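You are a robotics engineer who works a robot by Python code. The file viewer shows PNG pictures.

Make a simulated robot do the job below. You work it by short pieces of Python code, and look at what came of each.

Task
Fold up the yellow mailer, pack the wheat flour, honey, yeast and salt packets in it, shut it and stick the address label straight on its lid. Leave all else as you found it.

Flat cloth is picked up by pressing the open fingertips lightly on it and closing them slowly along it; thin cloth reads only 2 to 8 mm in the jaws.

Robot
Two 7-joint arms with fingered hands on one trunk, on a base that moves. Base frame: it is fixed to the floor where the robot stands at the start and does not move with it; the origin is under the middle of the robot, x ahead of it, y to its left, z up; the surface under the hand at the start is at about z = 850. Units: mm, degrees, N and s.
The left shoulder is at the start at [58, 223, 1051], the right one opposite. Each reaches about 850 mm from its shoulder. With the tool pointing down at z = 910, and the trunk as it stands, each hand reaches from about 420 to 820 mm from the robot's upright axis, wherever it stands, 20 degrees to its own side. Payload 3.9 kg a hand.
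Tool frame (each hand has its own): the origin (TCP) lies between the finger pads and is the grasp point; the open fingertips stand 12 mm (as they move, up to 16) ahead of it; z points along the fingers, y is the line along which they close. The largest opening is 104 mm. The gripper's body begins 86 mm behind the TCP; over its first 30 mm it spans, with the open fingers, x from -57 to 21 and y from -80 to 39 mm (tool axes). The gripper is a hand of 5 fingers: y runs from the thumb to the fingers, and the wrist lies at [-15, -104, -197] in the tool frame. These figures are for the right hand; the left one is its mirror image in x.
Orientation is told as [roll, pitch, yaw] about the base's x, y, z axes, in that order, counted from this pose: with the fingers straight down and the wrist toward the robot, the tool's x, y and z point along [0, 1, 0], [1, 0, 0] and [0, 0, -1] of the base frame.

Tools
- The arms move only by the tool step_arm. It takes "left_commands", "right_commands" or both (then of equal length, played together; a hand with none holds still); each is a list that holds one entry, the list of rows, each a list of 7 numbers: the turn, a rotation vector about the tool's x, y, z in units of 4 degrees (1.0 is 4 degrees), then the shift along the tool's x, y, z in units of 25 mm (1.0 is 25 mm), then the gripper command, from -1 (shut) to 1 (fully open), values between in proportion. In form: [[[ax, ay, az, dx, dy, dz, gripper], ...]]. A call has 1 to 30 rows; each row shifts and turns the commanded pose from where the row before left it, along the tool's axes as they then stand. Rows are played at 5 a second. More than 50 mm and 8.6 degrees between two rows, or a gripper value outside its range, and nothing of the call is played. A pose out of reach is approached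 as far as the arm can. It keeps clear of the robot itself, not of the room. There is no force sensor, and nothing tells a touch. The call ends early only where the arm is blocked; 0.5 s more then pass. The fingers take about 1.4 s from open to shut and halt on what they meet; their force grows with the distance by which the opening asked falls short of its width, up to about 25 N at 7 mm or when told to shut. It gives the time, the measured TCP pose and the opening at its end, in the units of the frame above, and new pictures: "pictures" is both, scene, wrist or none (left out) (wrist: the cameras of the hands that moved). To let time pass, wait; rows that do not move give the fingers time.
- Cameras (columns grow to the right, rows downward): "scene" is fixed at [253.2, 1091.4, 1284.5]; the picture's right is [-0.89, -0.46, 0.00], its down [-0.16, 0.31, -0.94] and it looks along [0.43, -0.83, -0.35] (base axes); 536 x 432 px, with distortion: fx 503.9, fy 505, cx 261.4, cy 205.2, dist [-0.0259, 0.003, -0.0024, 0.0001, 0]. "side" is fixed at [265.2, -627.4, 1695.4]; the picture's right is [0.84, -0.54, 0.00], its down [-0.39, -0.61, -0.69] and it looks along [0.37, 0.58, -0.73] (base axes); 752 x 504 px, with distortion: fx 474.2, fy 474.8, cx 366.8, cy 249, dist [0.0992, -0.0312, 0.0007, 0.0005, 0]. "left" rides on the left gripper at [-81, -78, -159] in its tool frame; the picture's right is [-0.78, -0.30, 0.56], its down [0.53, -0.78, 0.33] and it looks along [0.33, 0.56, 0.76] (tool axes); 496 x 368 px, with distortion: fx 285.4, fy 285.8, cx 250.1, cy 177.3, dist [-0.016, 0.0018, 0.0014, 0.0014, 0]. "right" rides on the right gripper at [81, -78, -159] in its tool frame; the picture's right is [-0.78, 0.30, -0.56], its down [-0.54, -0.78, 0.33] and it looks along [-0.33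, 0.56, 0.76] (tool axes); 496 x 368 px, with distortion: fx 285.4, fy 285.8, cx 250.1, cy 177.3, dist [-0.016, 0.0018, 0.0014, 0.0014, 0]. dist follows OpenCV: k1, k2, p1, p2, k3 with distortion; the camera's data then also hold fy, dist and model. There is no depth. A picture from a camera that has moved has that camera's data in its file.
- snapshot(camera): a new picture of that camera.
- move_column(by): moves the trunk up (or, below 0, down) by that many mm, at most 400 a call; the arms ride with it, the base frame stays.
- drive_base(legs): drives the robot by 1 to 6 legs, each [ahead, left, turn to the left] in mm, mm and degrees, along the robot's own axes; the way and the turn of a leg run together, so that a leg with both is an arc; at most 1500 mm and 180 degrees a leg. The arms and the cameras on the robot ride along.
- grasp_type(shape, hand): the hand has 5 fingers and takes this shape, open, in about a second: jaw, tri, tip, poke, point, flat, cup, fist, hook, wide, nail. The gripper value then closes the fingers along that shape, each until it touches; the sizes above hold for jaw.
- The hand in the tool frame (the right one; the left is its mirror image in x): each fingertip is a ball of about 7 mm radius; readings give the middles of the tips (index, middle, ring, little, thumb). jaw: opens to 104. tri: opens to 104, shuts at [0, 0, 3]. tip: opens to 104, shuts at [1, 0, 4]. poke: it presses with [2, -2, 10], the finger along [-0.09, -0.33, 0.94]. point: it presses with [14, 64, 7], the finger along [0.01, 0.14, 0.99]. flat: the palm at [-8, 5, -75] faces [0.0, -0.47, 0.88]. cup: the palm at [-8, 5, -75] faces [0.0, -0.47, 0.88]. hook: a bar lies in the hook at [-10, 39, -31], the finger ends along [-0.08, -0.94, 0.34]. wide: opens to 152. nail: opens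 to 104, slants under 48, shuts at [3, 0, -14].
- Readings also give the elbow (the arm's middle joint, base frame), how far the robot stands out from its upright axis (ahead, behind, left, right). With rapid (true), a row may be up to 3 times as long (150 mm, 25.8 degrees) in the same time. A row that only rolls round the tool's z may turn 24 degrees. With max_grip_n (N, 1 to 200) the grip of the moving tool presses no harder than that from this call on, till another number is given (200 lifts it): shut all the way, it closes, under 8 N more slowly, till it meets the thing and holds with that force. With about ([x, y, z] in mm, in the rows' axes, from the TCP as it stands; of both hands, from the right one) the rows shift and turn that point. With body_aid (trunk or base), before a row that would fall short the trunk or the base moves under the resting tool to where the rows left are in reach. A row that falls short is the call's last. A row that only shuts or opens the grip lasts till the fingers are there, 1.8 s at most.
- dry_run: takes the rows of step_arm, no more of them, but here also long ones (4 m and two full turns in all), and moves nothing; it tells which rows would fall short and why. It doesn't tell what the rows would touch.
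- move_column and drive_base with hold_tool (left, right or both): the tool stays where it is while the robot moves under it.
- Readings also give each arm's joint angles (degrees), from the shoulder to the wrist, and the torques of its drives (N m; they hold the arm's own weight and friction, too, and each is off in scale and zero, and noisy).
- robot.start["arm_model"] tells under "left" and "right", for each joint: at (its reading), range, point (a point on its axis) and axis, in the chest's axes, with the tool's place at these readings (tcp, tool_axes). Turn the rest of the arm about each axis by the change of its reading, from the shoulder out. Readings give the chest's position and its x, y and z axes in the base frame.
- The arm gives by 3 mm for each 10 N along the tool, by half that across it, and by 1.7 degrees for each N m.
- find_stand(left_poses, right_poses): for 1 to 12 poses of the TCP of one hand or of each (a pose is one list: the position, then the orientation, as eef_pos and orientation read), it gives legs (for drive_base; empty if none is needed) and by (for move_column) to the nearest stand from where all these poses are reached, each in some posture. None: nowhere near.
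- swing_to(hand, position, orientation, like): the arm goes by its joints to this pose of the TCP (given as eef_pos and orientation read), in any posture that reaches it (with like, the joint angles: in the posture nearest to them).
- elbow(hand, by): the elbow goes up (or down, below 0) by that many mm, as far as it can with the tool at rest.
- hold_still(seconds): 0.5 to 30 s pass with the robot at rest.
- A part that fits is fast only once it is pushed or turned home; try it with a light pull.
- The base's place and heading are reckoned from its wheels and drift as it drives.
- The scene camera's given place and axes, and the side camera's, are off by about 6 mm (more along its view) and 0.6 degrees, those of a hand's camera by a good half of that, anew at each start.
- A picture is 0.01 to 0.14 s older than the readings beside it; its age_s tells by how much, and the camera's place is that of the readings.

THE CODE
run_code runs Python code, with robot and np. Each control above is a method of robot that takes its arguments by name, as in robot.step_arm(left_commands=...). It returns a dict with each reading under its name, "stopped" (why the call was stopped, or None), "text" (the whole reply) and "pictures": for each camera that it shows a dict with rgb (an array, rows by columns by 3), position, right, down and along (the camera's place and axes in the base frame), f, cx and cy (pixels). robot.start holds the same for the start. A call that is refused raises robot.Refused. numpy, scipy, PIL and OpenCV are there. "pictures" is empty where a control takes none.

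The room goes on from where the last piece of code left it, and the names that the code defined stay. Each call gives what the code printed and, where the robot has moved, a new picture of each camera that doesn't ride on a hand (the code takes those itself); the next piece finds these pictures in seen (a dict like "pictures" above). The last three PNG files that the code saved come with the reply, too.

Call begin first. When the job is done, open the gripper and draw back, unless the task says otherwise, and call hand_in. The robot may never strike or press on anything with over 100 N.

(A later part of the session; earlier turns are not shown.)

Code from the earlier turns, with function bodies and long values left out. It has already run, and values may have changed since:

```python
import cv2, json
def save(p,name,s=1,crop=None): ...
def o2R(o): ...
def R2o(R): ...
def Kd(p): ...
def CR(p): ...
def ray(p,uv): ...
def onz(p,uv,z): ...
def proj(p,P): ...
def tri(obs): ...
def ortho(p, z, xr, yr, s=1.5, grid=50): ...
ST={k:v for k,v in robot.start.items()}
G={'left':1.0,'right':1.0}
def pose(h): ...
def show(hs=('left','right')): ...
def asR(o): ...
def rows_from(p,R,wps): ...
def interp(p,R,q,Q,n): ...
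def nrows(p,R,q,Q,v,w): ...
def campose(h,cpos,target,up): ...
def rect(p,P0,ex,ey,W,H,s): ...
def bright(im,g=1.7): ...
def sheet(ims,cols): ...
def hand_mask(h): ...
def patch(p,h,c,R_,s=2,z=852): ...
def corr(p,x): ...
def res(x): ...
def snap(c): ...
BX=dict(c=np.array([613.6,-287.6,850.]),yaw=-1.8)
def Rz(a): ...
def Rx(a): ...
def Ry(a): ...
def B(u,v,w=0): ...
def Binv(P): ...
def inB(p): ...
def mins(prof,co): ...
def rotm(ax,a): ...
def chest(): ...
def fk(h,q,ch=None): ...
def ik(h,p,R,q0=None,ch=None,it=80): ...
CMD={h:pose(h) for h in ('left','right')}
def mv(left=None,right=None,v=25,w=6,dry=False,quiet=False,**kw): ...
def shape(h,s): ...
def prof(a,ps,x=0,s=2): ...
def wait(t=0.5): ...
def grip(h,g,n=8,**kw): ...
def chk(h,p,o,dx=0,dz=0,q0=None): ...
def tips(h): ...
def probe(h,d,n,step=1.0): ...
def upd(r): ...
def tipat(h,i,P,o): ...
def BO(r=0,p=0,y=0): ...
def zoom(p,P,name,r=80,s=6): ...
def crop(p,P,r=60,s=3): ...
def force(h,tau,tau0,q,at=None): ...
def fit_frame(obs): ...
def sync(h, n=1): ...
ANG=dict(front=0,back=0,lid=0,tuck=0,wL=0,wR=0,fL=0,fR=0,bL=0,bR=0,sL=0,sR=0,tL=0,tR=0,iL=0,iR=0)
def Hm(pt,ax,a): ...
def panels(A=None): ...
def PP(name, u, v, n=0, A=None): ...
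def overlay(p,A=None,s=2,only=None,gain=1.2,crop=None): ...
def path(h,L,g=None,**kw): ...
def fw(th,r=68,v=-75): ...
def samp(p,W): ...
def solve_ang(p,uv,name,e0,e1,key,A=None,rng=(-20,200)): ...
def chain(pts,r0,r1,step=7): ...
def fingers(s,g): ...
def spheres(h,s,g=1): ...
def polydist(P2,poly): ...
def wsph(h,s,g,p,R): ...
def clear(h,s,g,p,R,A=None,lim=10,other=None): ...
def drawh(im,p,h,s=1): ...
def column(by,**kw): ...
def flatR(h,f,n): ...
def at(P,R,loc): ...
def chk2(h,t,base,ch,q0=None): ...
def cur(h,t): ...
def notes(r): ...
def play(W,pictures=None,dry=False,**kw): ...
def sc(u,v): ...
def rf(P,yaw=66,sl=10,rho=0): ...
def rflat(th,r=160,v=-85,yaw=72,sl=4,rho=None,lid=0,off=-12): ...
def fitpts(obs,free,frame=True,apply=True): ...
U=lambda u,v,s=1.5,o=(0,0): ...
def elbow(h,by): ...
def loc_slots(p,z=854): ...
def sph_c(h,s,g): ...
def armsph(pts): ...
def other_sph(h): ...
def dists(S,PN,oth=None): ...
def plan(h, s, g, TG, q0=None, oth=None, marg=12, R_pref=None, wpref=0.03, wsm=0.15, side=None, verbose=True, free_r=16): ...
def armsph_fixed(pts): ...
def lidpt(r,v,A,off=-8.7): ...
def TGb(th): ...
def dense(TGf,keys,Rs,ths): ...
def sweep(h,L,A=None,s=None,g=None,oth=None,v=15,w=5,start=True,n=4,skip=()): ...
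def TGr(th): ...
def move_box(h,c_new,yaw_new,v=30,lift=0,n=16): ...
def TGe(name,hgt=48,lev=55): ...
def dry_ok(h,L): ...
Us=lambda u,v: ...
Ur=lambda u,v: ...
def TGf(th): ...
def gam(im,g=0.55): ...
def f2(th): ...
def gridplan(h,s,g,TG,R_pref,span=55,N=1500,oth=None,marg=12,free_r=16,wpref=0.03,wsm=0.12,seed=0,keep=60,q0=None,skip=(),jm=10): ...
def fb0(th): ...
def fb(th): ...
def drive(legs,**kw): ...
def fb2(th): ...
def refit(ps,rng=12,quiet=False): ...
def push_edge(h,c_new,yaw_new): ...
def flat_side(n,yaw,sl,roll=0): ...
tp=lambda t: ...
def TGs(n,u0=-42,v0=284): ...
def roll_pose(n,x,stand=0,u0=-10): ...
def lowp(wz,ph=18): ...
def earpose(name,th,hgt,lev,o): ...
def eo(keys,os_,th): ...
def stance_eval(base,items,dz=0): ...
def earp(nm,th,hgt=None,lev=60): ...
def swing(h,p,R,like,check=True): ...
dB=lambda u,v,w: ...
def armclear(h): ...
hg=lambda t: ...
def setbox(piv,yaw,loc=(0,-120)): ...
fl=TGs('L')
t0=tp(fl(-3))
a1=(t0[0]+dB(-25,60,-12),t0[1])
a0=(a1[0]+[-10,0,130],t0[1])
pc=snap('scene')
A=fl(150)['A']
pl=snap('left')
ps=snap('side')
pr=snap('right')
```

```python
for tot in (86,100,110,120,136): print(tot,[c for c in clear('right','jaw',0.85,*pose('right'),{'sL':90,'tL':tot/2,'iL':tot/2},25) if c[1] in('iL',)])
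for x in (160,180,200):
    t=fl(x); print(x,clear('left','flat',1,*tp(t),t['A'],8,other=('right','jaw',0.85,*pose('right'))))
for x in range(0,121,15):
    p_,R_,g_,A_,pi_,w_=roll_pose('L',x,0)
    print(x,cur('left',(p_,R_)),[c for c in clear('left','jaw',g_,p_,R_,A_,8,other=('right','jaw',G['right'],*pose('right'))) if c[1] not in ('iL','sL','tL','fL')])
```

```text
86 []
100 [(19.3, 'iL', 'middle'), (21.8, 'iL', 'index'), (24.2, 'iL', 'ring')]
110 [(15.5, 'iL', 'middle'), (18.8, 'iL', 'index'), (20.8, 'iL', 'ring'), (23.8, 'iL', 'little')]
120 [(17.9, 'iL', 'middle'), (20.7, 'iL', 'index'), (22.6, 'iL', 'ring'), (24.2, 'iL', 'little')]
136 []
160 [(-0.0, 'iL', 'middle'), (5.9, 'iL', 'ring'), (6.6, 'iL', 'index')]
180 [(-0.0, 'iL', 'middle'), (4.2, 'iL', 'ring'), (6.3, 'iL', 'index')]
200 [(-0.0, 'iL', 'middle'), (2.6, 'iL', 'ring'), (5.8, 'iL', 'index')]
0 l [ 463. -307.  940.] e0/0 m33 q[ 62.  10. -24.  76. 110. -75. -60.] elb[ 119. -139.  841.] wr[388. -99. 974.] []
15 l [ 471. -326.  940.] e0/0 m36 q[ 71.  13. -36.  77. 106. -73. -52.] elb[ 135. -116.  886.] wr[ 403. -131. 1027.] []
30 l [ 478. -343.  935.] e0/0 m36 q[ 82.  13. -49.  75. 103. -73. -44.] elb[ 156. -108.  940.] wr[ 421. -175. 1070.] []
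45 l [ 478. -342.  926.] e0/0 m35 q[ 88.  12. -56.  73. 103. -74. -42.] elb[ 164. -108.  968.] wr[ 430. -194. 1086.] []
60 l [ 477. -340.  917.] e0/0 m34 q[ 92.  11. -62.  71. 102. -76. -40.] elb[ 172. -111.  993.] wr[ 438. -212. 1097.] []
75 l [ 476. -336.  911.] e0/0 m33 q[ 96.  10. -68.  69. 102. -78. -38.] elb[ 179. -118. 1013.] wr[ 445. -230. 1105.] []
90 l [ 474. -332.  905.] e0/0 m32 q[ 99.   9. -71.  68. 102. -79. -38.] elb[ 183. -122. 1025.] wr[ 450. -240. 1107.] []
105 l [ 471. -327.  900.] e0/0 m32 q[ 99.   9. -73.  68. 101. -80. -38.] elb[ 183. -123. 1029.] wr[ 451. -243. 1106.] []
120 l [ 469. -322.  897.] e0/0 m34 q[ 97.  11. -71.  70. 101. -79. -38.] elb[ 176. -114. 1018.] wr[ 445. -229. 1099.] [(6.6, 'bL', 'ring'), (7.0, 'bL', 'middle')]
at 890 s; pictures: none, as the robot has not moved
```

```python
path('left',[tp(fl(x)) for x in np.arange(154,201,4)]); wait(1)
path('left',[tp(fl(x)) for x in np.arange(192,119,-8)])
p0,R=CMD['left']
mv(left=(p0+dB(0,25,45),),v=8,quiet=True); mv(left=(p0+dB(0,60,80),),v=15,quiet=True); wait(1)
A={'sL':65,'tL':42,'iL':43}
pl=snap('left'); ps=snap('side'); pr=snap('right')
save(overlay(pl,A,s=2),'c.png'); save(overlay(ps,A,s=3,crop=(200,230,620,504)),'a.png'); save(overlay(pr,A,s=2),'b.png')
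```

```text
at 902 s; pictures: scene, side, c.png, a.png, b.png
```

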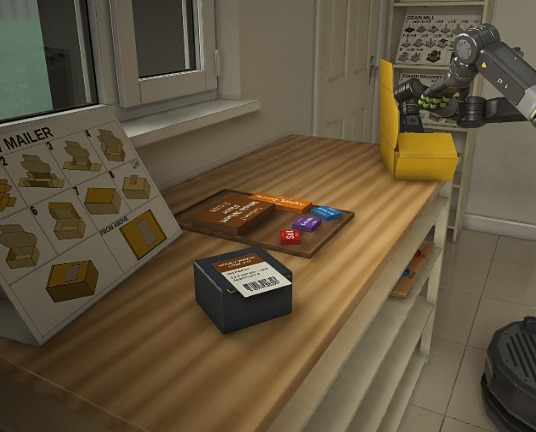

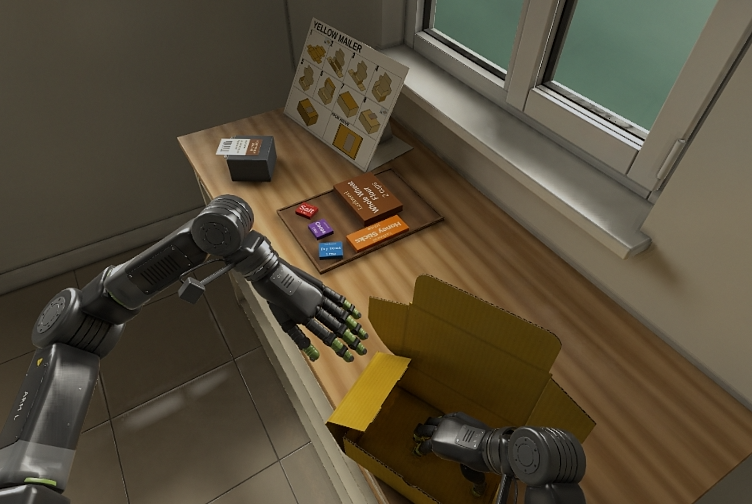

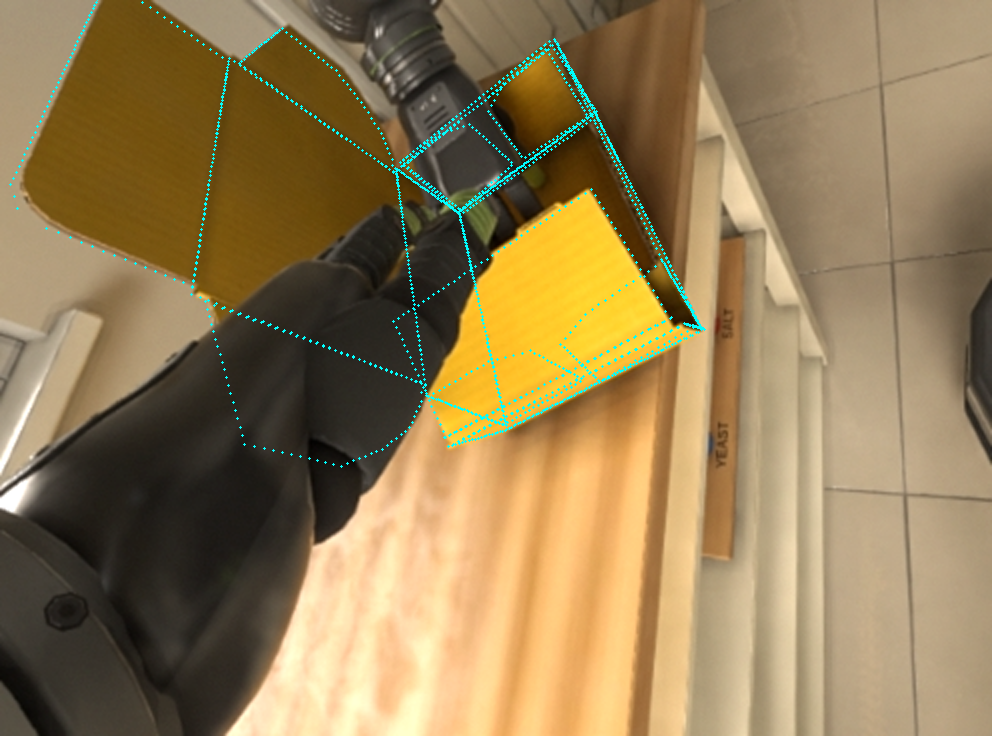

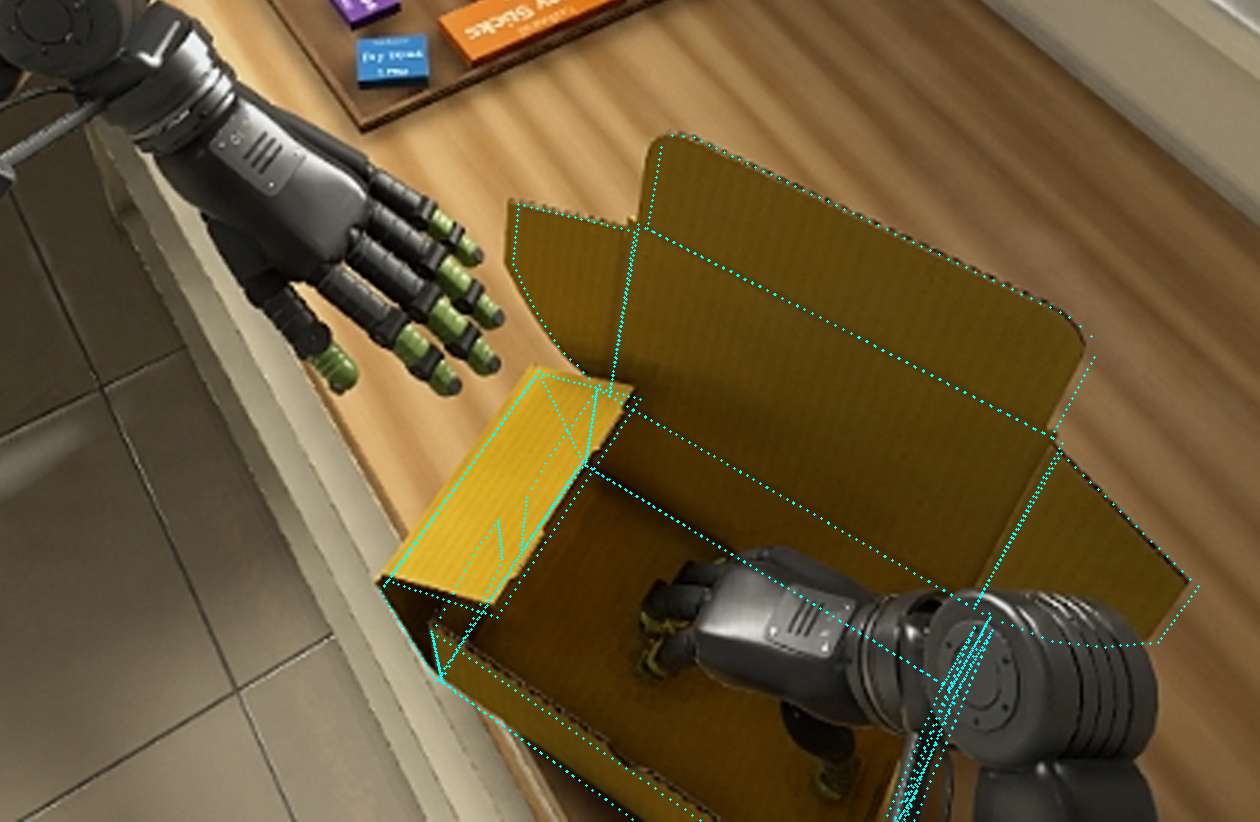

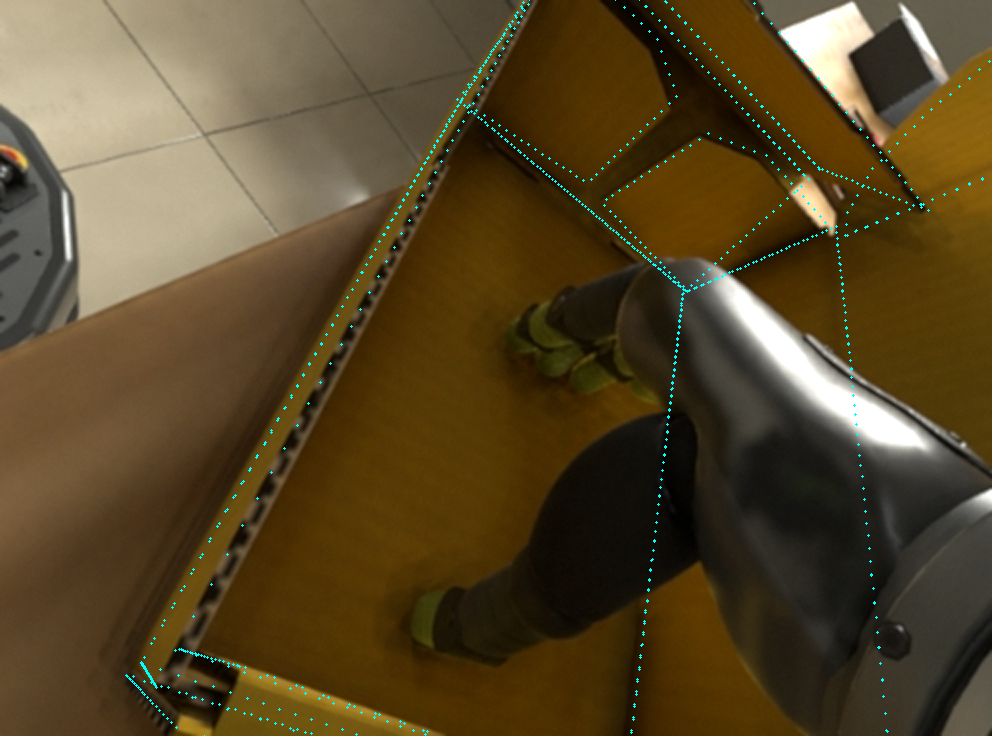

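```python
ANG.update(sL=65,tL=42,iL=43,fL=86,bL=90)
mv(left=(CMD['left'][0]+dB(0,20,30),),quiet=True)
shape('left','jaw')
p,R,g,A,pitch,w=roll_pose('L',0,10)
pre=(p-R[:,2]*45+[0,0,15],R); pre0=(p-R[:,2]*70+[0,0,50],R)
m=sweep('left',[pre0,pre,(p,R)],g=1); assert m>8
mv(left=(*pre0,1),v=15,w=5,quiet=True); mv(left=pre,v=15,quiet=True); mv(left=(p,R,0.8),v=10); show(); armclear('left')
pl=snap('left'); save(overlay(pl,s=2),'c.png')
```

```text
sweep left [(13.9, 'iL', 'middle', 2), (20.8, 'sL', 'thumb', 2), (26.0, 'tL', 'thumb', 2), (33.0, 'obst3', 'thumb', 2)]
  err left [-1.8 -0.2 -0.8] [0.3 0.  0. ]
left [458.2, -301.0, 941.8] [0.2, -55.8, -66.6] w 94.6 J [58.0, 45.3, -37.1, 92.6, 140.4, -53.9, -69.5] elb [98.5, -42.7, 880.9]
right [531.8, -461.1, 863.6] [-0.4, -1.1, 111.8] w 89.0 J [86.9, 27.1, -60.2, 75.1, 101.3, -84.7, -51.5] elb [408.2, -793.0, 971.1]
t 912.2 stopped None
arm [(87, 'obst3'), (181, 'sL'), (181, 'tL')]
at 912 s; pictures: scene, side, c.png
```

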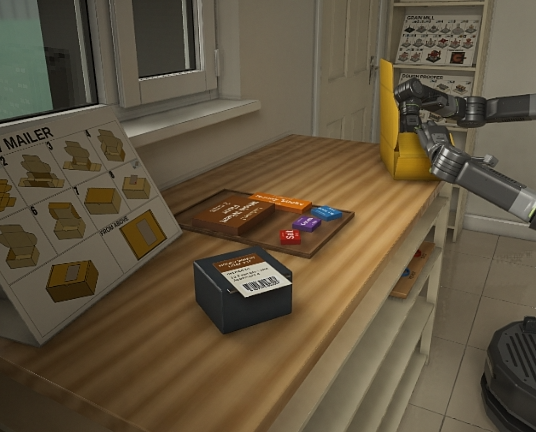

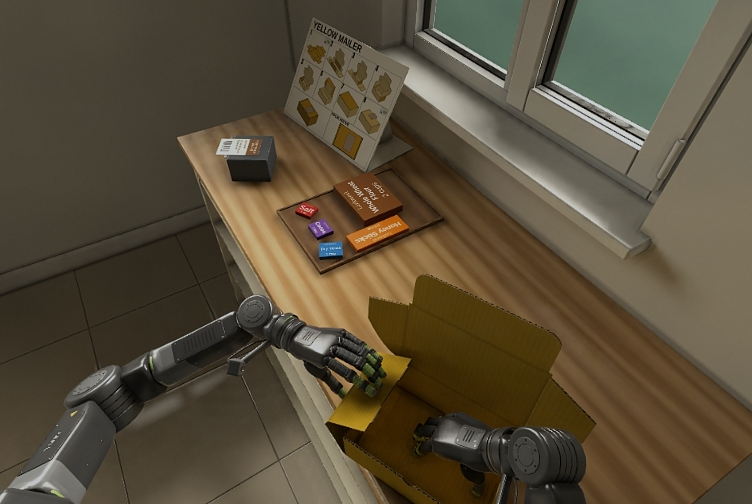

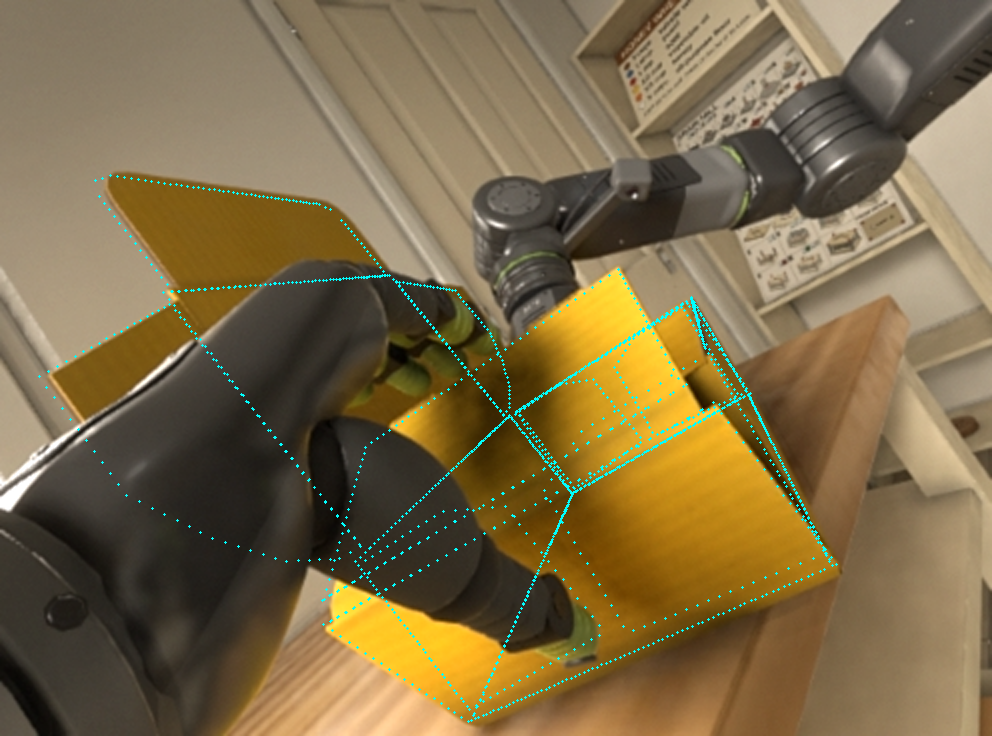

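```python
W=[roll_pose('L',0,s)[:3] for s in (8,5,2,0)]+[roll_pose('L',x,0)[:3] for x in np.arange(2.5,100.1,2.5)]
play({'left':W},max_grip_n=200); wait(0.5); show()
A=roll_pose('L',100,0)[3]
ps=snap('side'); pr=snap('right'); save(overlay(pr,A,s=2,only=['none'],gain=1.6),'b.png'); pl=snap('left'); save(overlay(pl,A,s=2),'c.png')
```

```text
left [471.6, -329.6, 901.9] [0.3, 5.0, -66.8] w 26.3 J [99.3, 32.6, -73.4, 87.5, 102.0, -76.9, -27.3] elb [212.6, -80.2, 1026.9]
right [532.1, -461.4, 863.5] [-0.5, -1.0, 111.7] w 88.4 J [87.0, 27.1, -60.2, 75.3, 101.2, -84.8, -51.4] elb [409.1, -790.6, 970.0]
t 924.6 stopped None
at 925 s; pictures: scene, side, b.png, c.png
```

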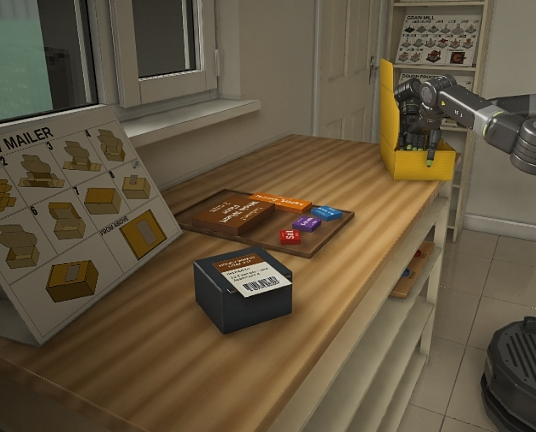

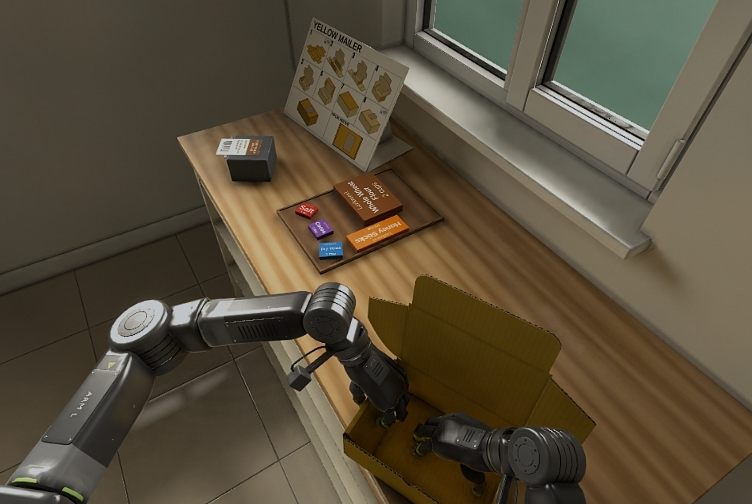

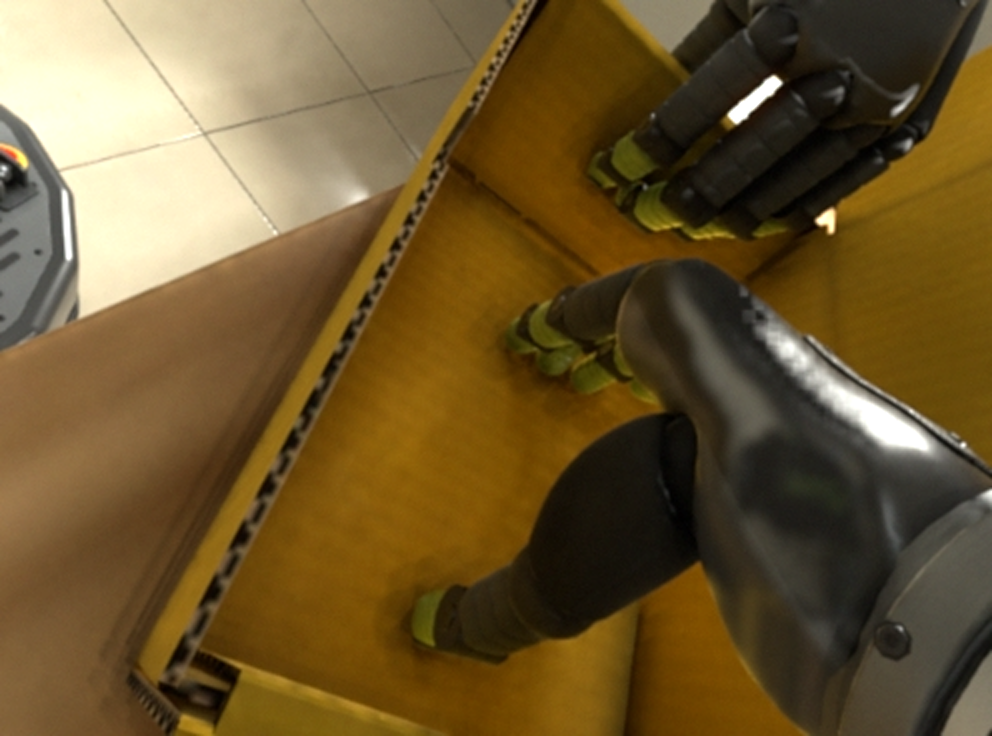

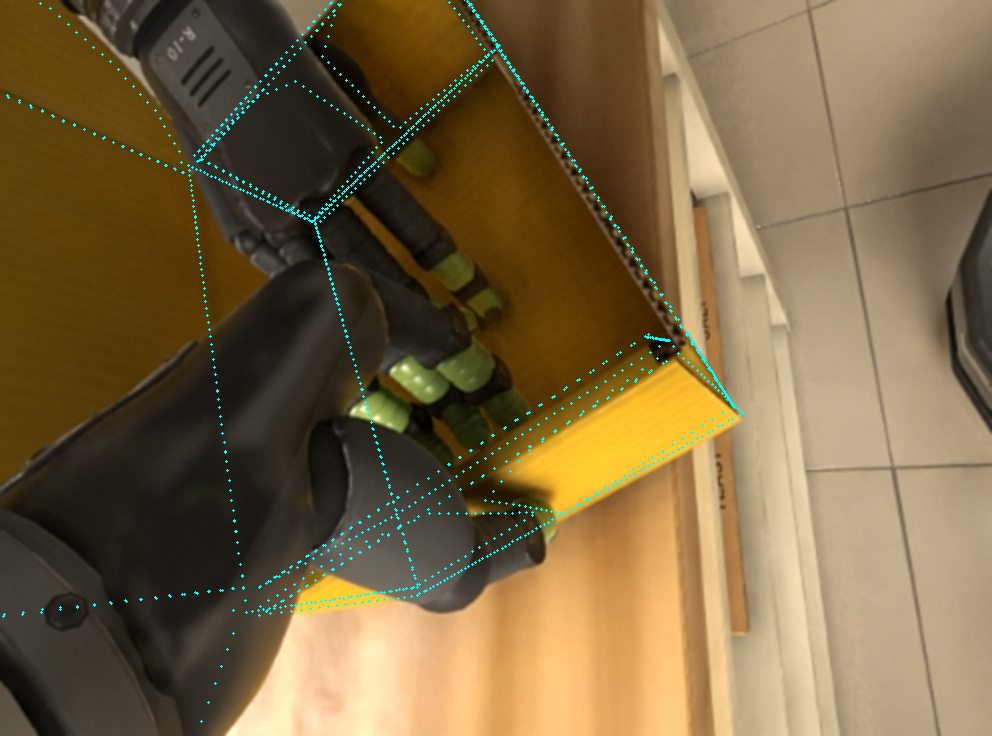

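```python
R=BO(0,-2,-90)
def lowpL(wz,ph=18):
    w=(11+(82-wz)*np.tan(np.radians(ph)))/2+7.4; return (B(-8,125.5+7.2-w,wz+3),R,(w-7.5)/52*2-1)
W=[roll_pose('L',x,0)[:3] for x in (102.5,105)]
W+=[(lowpL(43)[0],BO(0,1.5,-90),lowpL(43)[2])]+[lowpL(z) for z in (43,39,35,31,27,23,20,18,18)]
play({'left':W}); print(ST['left_width'])
p0=CMD['left'][0]; p1=B(-8,119.5,21)
play({'left':[(p0+(p1-p0)*k/8,R,G['left']+(-1-G['left'])*k/8) for k in range(1,9)]}); grip('left',-1,6); show(); print(Binv(np.array(tips('left'))).round(1))
pr=snap('right'); a=cv2.resize(bright(pr['rgb'],2.0)[0:170,190:450],None,fx=4,fy=4,interpolation=cv2.INTER_CUBIC); save(a,'b.png')
```

```text
32.0
left [469.9, -320.1, 870.9] [0.1, -1.8, -66.7] w 9.6 J [93.1, 37.7, -72.0, 90.5, 103.3, -69.7, -32.0] elb [186.7, -56.5, 1003.3]
right [532.2, -461.5, 863.7] [-0.6, -1.1, 111.7] w 89.7 J [87.0, 27.2, -60.1, 75.4, 101.4, -84.8, -51.5] elb [409.9, -790.9, 965.8]
t 934.9 stopped None
[[-15.8 110.8  16.6]
 [  2.7 110.2  17.1]
 [ 18.9 108.6  20.7]
 [ 35.6 109.5  31.2]
 [ -8.7 129.4  17.9]]
at 935 s; pictures: scene, side, b.png
```

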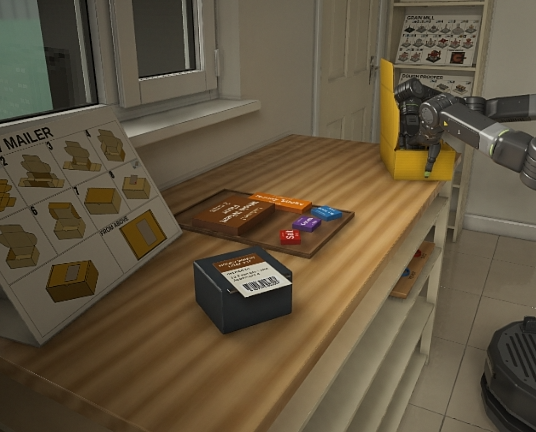

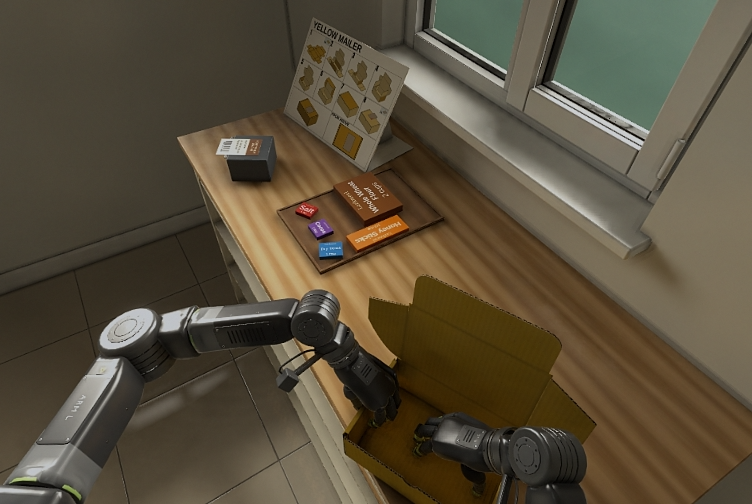

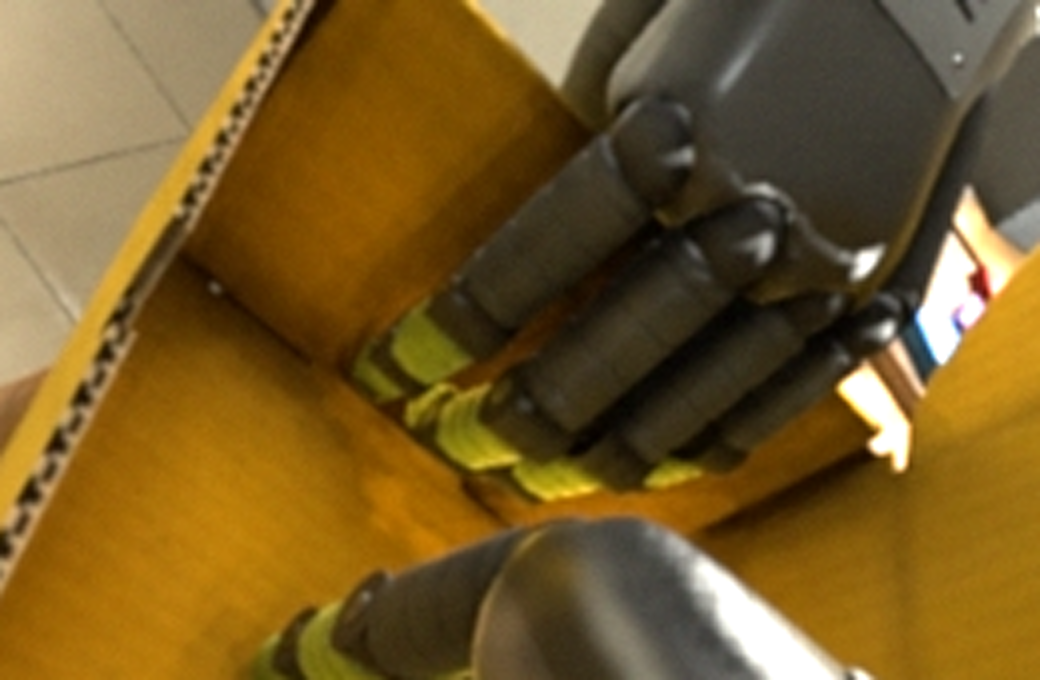

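```python
p0,R=CMD['left']
play({'left':[(p0,R,g) for g in np.linspace(-0.85,-0.3,8)]}); wait(1)
ANG.update(sL=90,tL=90,iL=90,fL=90,bL=90,front=88,back=87)
mv(left=(p0+[0,0,105],),v=15,quiet=True)
pr=snap('right'); a=cv2.resize(bright(pr['rgb'],2.0)[0:170,190:450],None,fx=4,fy=4,interpolation=cv2.INTER_CUBIC); save(a,'b.png')
mv(right=(B(-8,-36,25),),v=6,quiet=True); mv(right=(B(-8,-36,115),),v=15,quiet=True)
mv(right=(B(-5,-119.5,120),BO(0,0,90),-0.2),v=15,quiet=True); wait()
pl=snap('left'); pr=snap('right'); save(overlay(pl,s=2),'c.png'); save(overlay(pr,s=2),'a.png')
```

```text
at 949 s; pictures: scene, side, b.png, c.png, a.png
```

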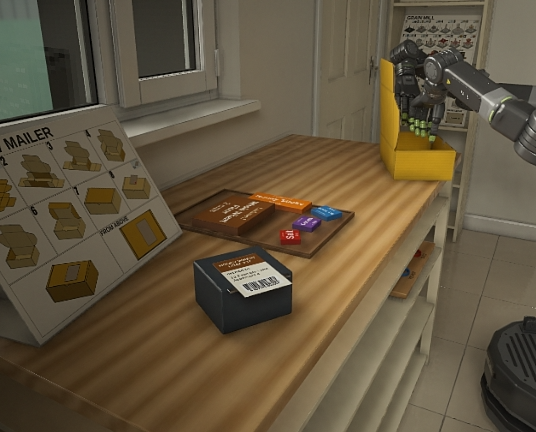

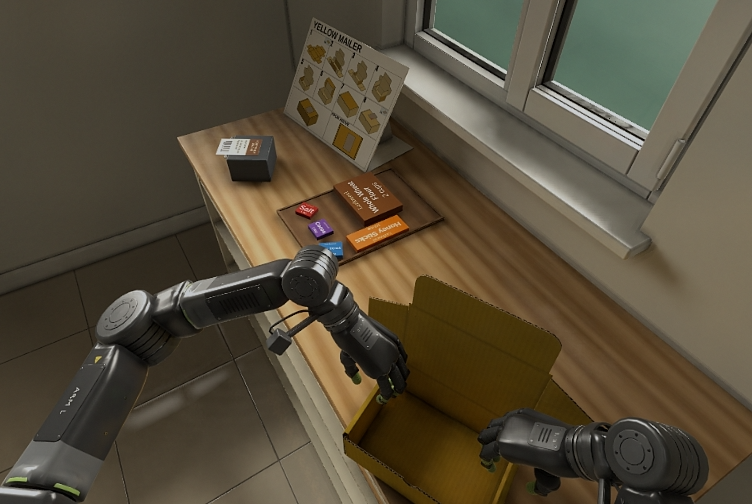

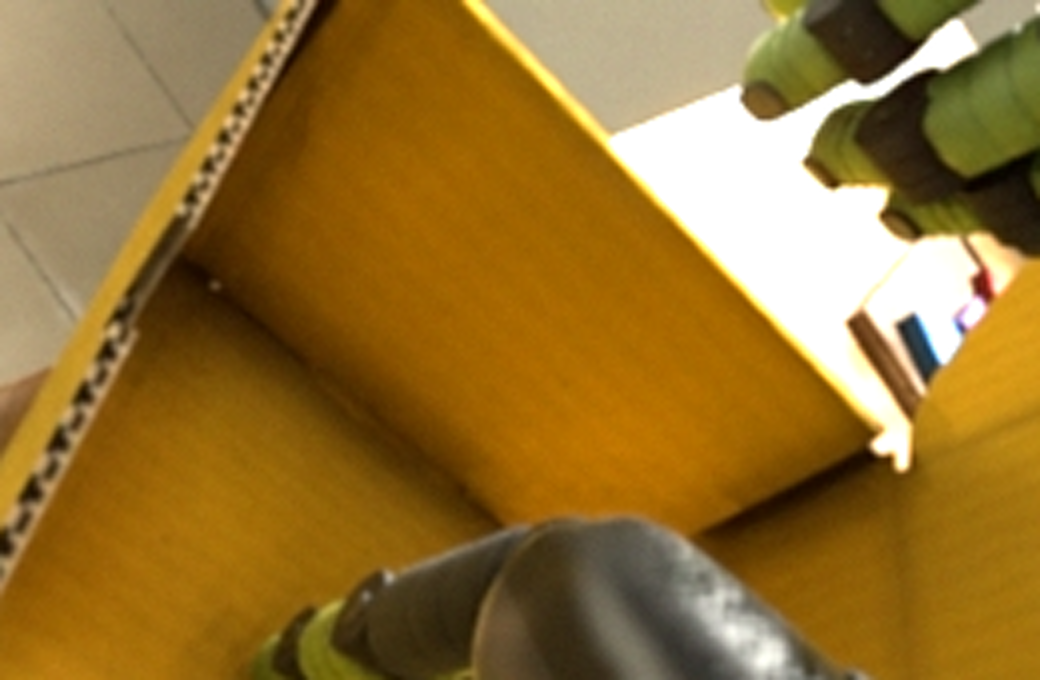

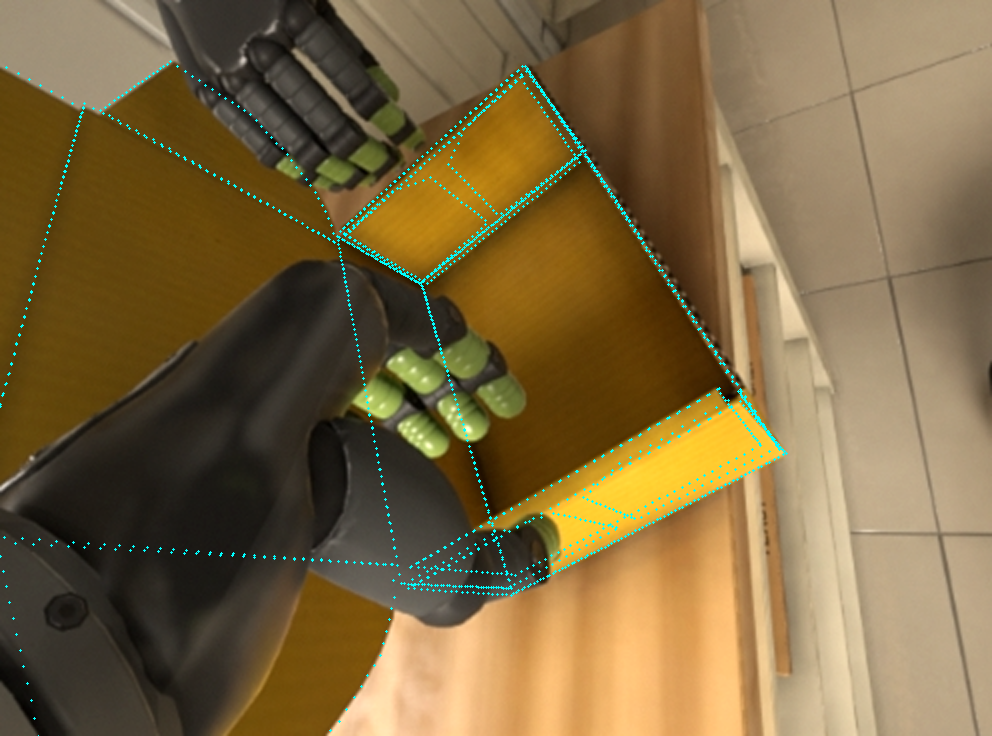

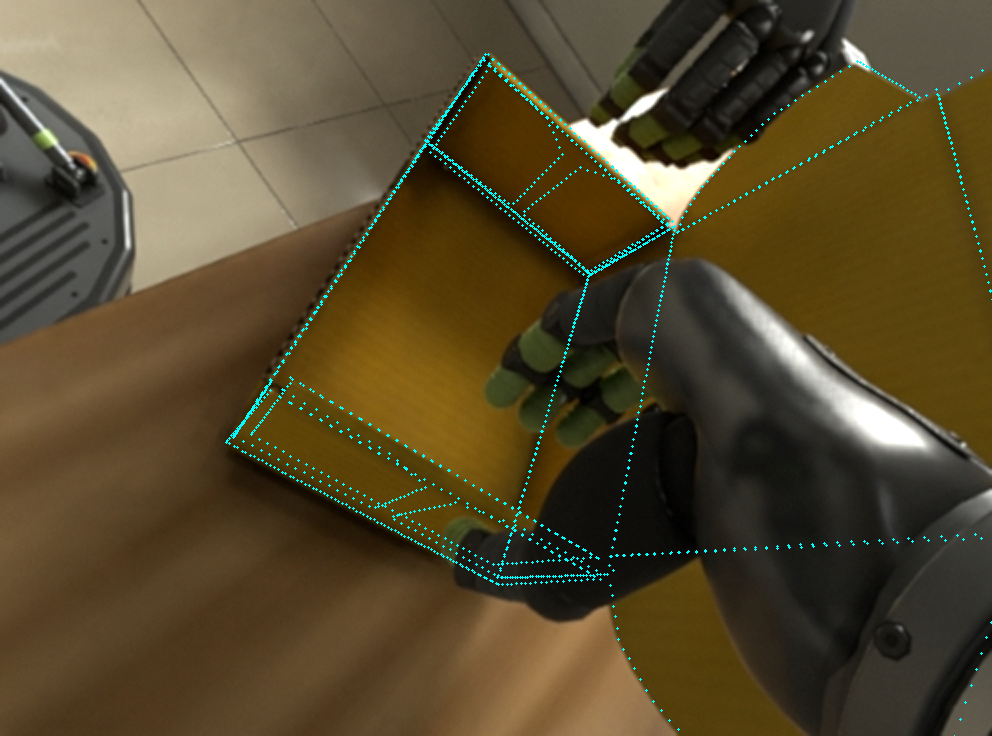

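```python
ANG.update(front=86,back=86,lid=-1)
def both(w=35,u=6,dz=0): return dict(left=(B(u,119.5,w+dz),BO(0,0,-90)),right=(B(u,-119.5,w+dz),BO(0,0,90)))
T=both(120); mv(left=(*T['left'],-0.25),right=(*T['right'],-0.25),v=15,quiet=True)
T=both(35); sweep('left',[T['left']]); sweep('right',[T['right']])
mv(**T,v=10)
play({h:[(*CMD[h],-1)]*8 for h in CMD},max_grip_n=14); print(ST['left_width'],ST['right_width'])
mv(**both(35,dz=20),v=4); wait()
pl=snap('left'); pc=snap('scene'); BX['c'][2]+=20; save(overlay(pl,s=2),'c.png'); save(overlay(pc,s=4,crop=(330,40,536,260)),'b.png'); BX['c'][2]-=20
```

```text
sweep left [(12.4, 'iL', 'little', 0), (12.4, 'tL', 'little', 0), (14.6, 'sL', 'thumb', 0), (17.4, 'bL', 'little', 0)]
sweep right [(12.4, 'iR', 'little', 0), (12.4, 'tR', 'little', 0), (14.6, 'sR', 'thumb', 0), (17.4, 'bR', 'little', 0)]
  err left [-0.1  0.  -0.1] [-0.   0.1 -0.1]
  err right [-0.1 -0.3 -1.5] [ 0.1  0.1 -0.1]
5.9 5.1
  err left [ 1.5 -1.1 -1.2] [ 0.1  0.1 -0.5]
  err right [-1.6 -1.4 -0.5] [0.2 0.1 0.2]
at 957 s; pictures: scene, side, c.png, b.png
```

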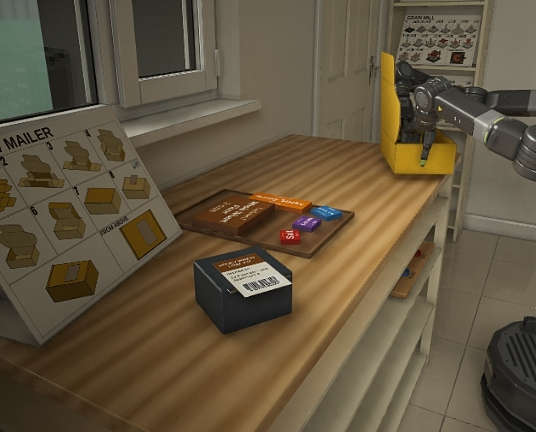

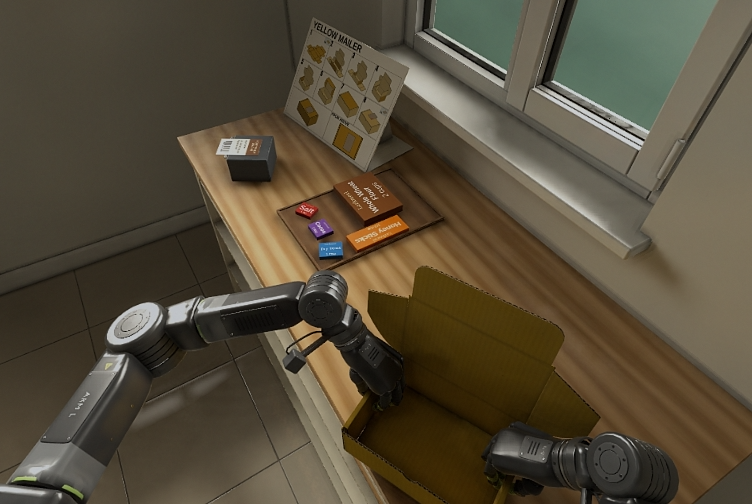

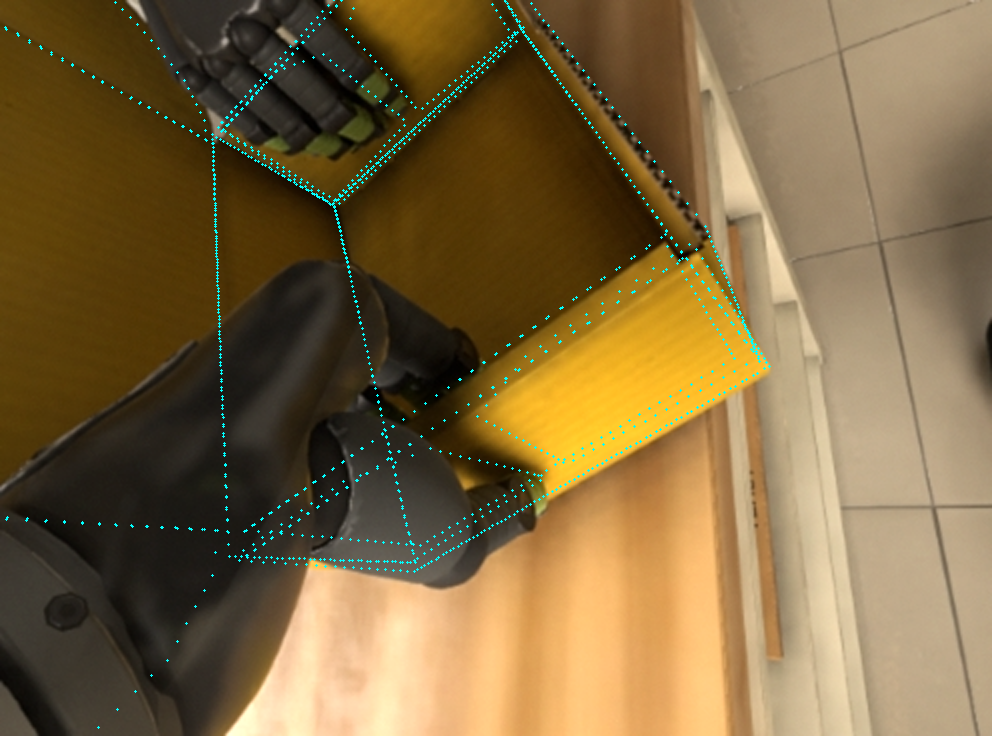

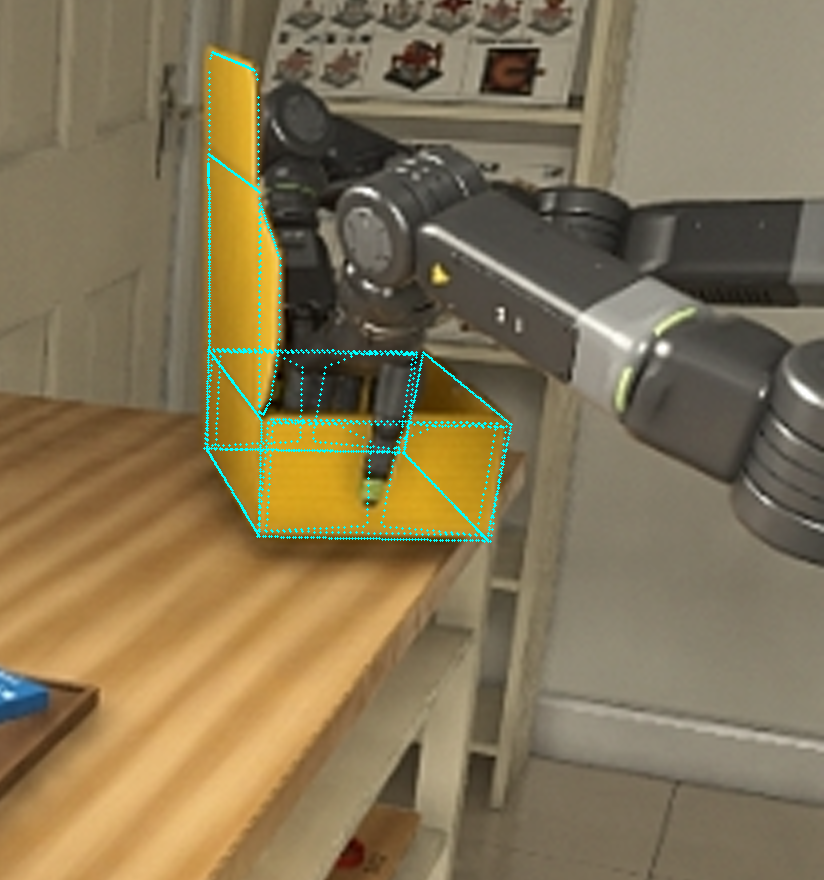

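```python
bx,by,bh=ST['robot x, y, heading']
c_old=BX['c'].copy(); y_old=BX['yaw']; c_new=np.r_[(Rz(bh)@[545,0,0])[:2]+[bx,by],c_old[2]]
W={'left':[],'right':[]}
for s in np.linspace(0,1,11)[1:]:
    BX['c'][:]=c_old+(c_new-c_old)*s; BX['yaw']=y_old+(bh-y_old)*s
    for h,t in both(35,dz=20+10*s).items(): W[h].append((*t,-1))
play(W)
drive([[0,0,-bh]])
bx,by,bh=ST['robot x, y, heading']; d=Rz(-bh)@[45-bx,-200-by,0]
drive([[float(d[0]),float(d[1]),0]])
for h in CMD: CMD[h]=pose(h)
pl_,pr_=pose('left')[0],pose('right')[0]; BX['yaw']=np.degrees(np.arctan2(-(pl_-pr_)[0],(pl_-pr_)[1])); BX['c'][:2]=((pl_+pr_)/2-Rz(BX['yaw'])@[6,0,0])[:2]; print(BX,np.linalg.norm(pl_-pr_)); show()
```

```text
left cmd err [-1.8  3.9 -1.6]
right cmd err [-3.6  5.4 -2. ]
base [-26.8, -542.7, -0.2]
left cmd err [ 2.9 -2.6 -0.8]
right cmd err [ 2.8 -0.7 -2.3]
base [42.3, -199.6, -0.3]
{'c': array([ 590.15009019, -204.11710298,  851.5       ]), 'yaw': np.float64(-0.31414494722119657)} 237.10830858491653
left [596.8, -85.6, 915.7] [-0.3, 0.1, -90.8] w 5.5 J [97.8, 36.4, -69.2, 80.7, 110.8, -82.3, -45.2] elb [391.0, 202.3, 1023.4]
right [595.5, -322.7, 914.2] [0.2, -0.1, 90.3] w 4.6 J [90.7, 34.3, -57.3, 81.3, 103.4, -88.5, -43.1] elb [388.5, -595.7, 987.6]
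t 964.9 stopped None
at 965 s; pictures: scene, side
```

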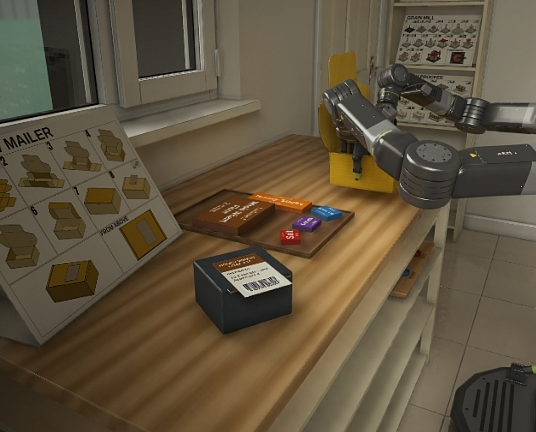

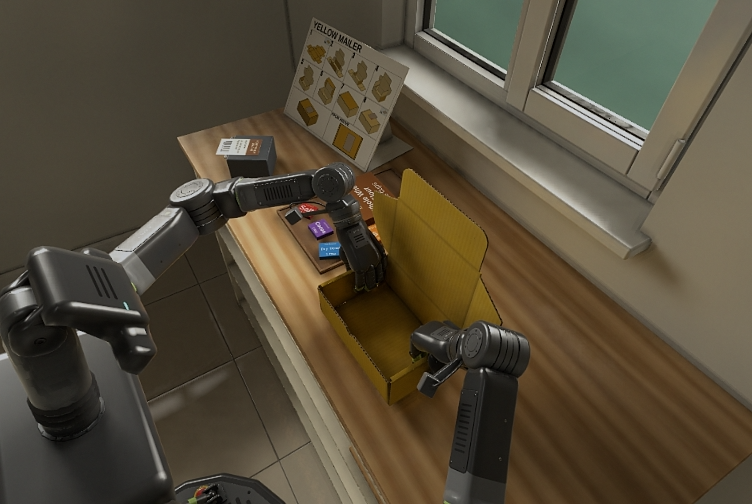

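```python
z0=(CMD['left'][0][2]+CMD['right'][0][2])/2
mv(left=(CMD['left'][0]+[0,-21,0],),right=(CMD['right'][0]+[0,-21,0],),v=6,quiet=True); BX['c'][1]-=21
dz=851.5+34-z0
mv(left=(CMD['left'][0]+[0,0,dz],),right=(CMD['right'][0]+[0,0,dz],),v=4)
play({h:[(*CMD[h],-0.3)]*6 for h in CMD})
mv(left=(CMD['left'][0]+[0,0,100],),right=(CMD['right'][0]+[0,0,100],),v=15,quiet=True)
mv(left=([560,130,1080],[0,0,-45],1),right=(B(-70,-150,200),BO(0,0,60),1),v=20,w=5)
pl=snap('left'); pr=snap('right'); ps=snap('side')
save(overlay(pl,s=2),'c.png'); save(overlay(pr,s=2),'b.png'); save(overlay(ps,s=3,crop=(200,150,560,430)),'a.png')
```

```text
err left [-0.3  0.1 -0.2] [ 0.1 -0.  -0.1]
  err right [-0.4 -0.5  0.6] [0. 0. 0.]
  err left [-0.5  0.8  1.8] [ 0.   0.  -0.2]
  err right [-0.6  0.   1.5] [ 0.2  0.3 -0.1]
at 977 s; pictures: scene, side, c.png, b.png, a.png
```

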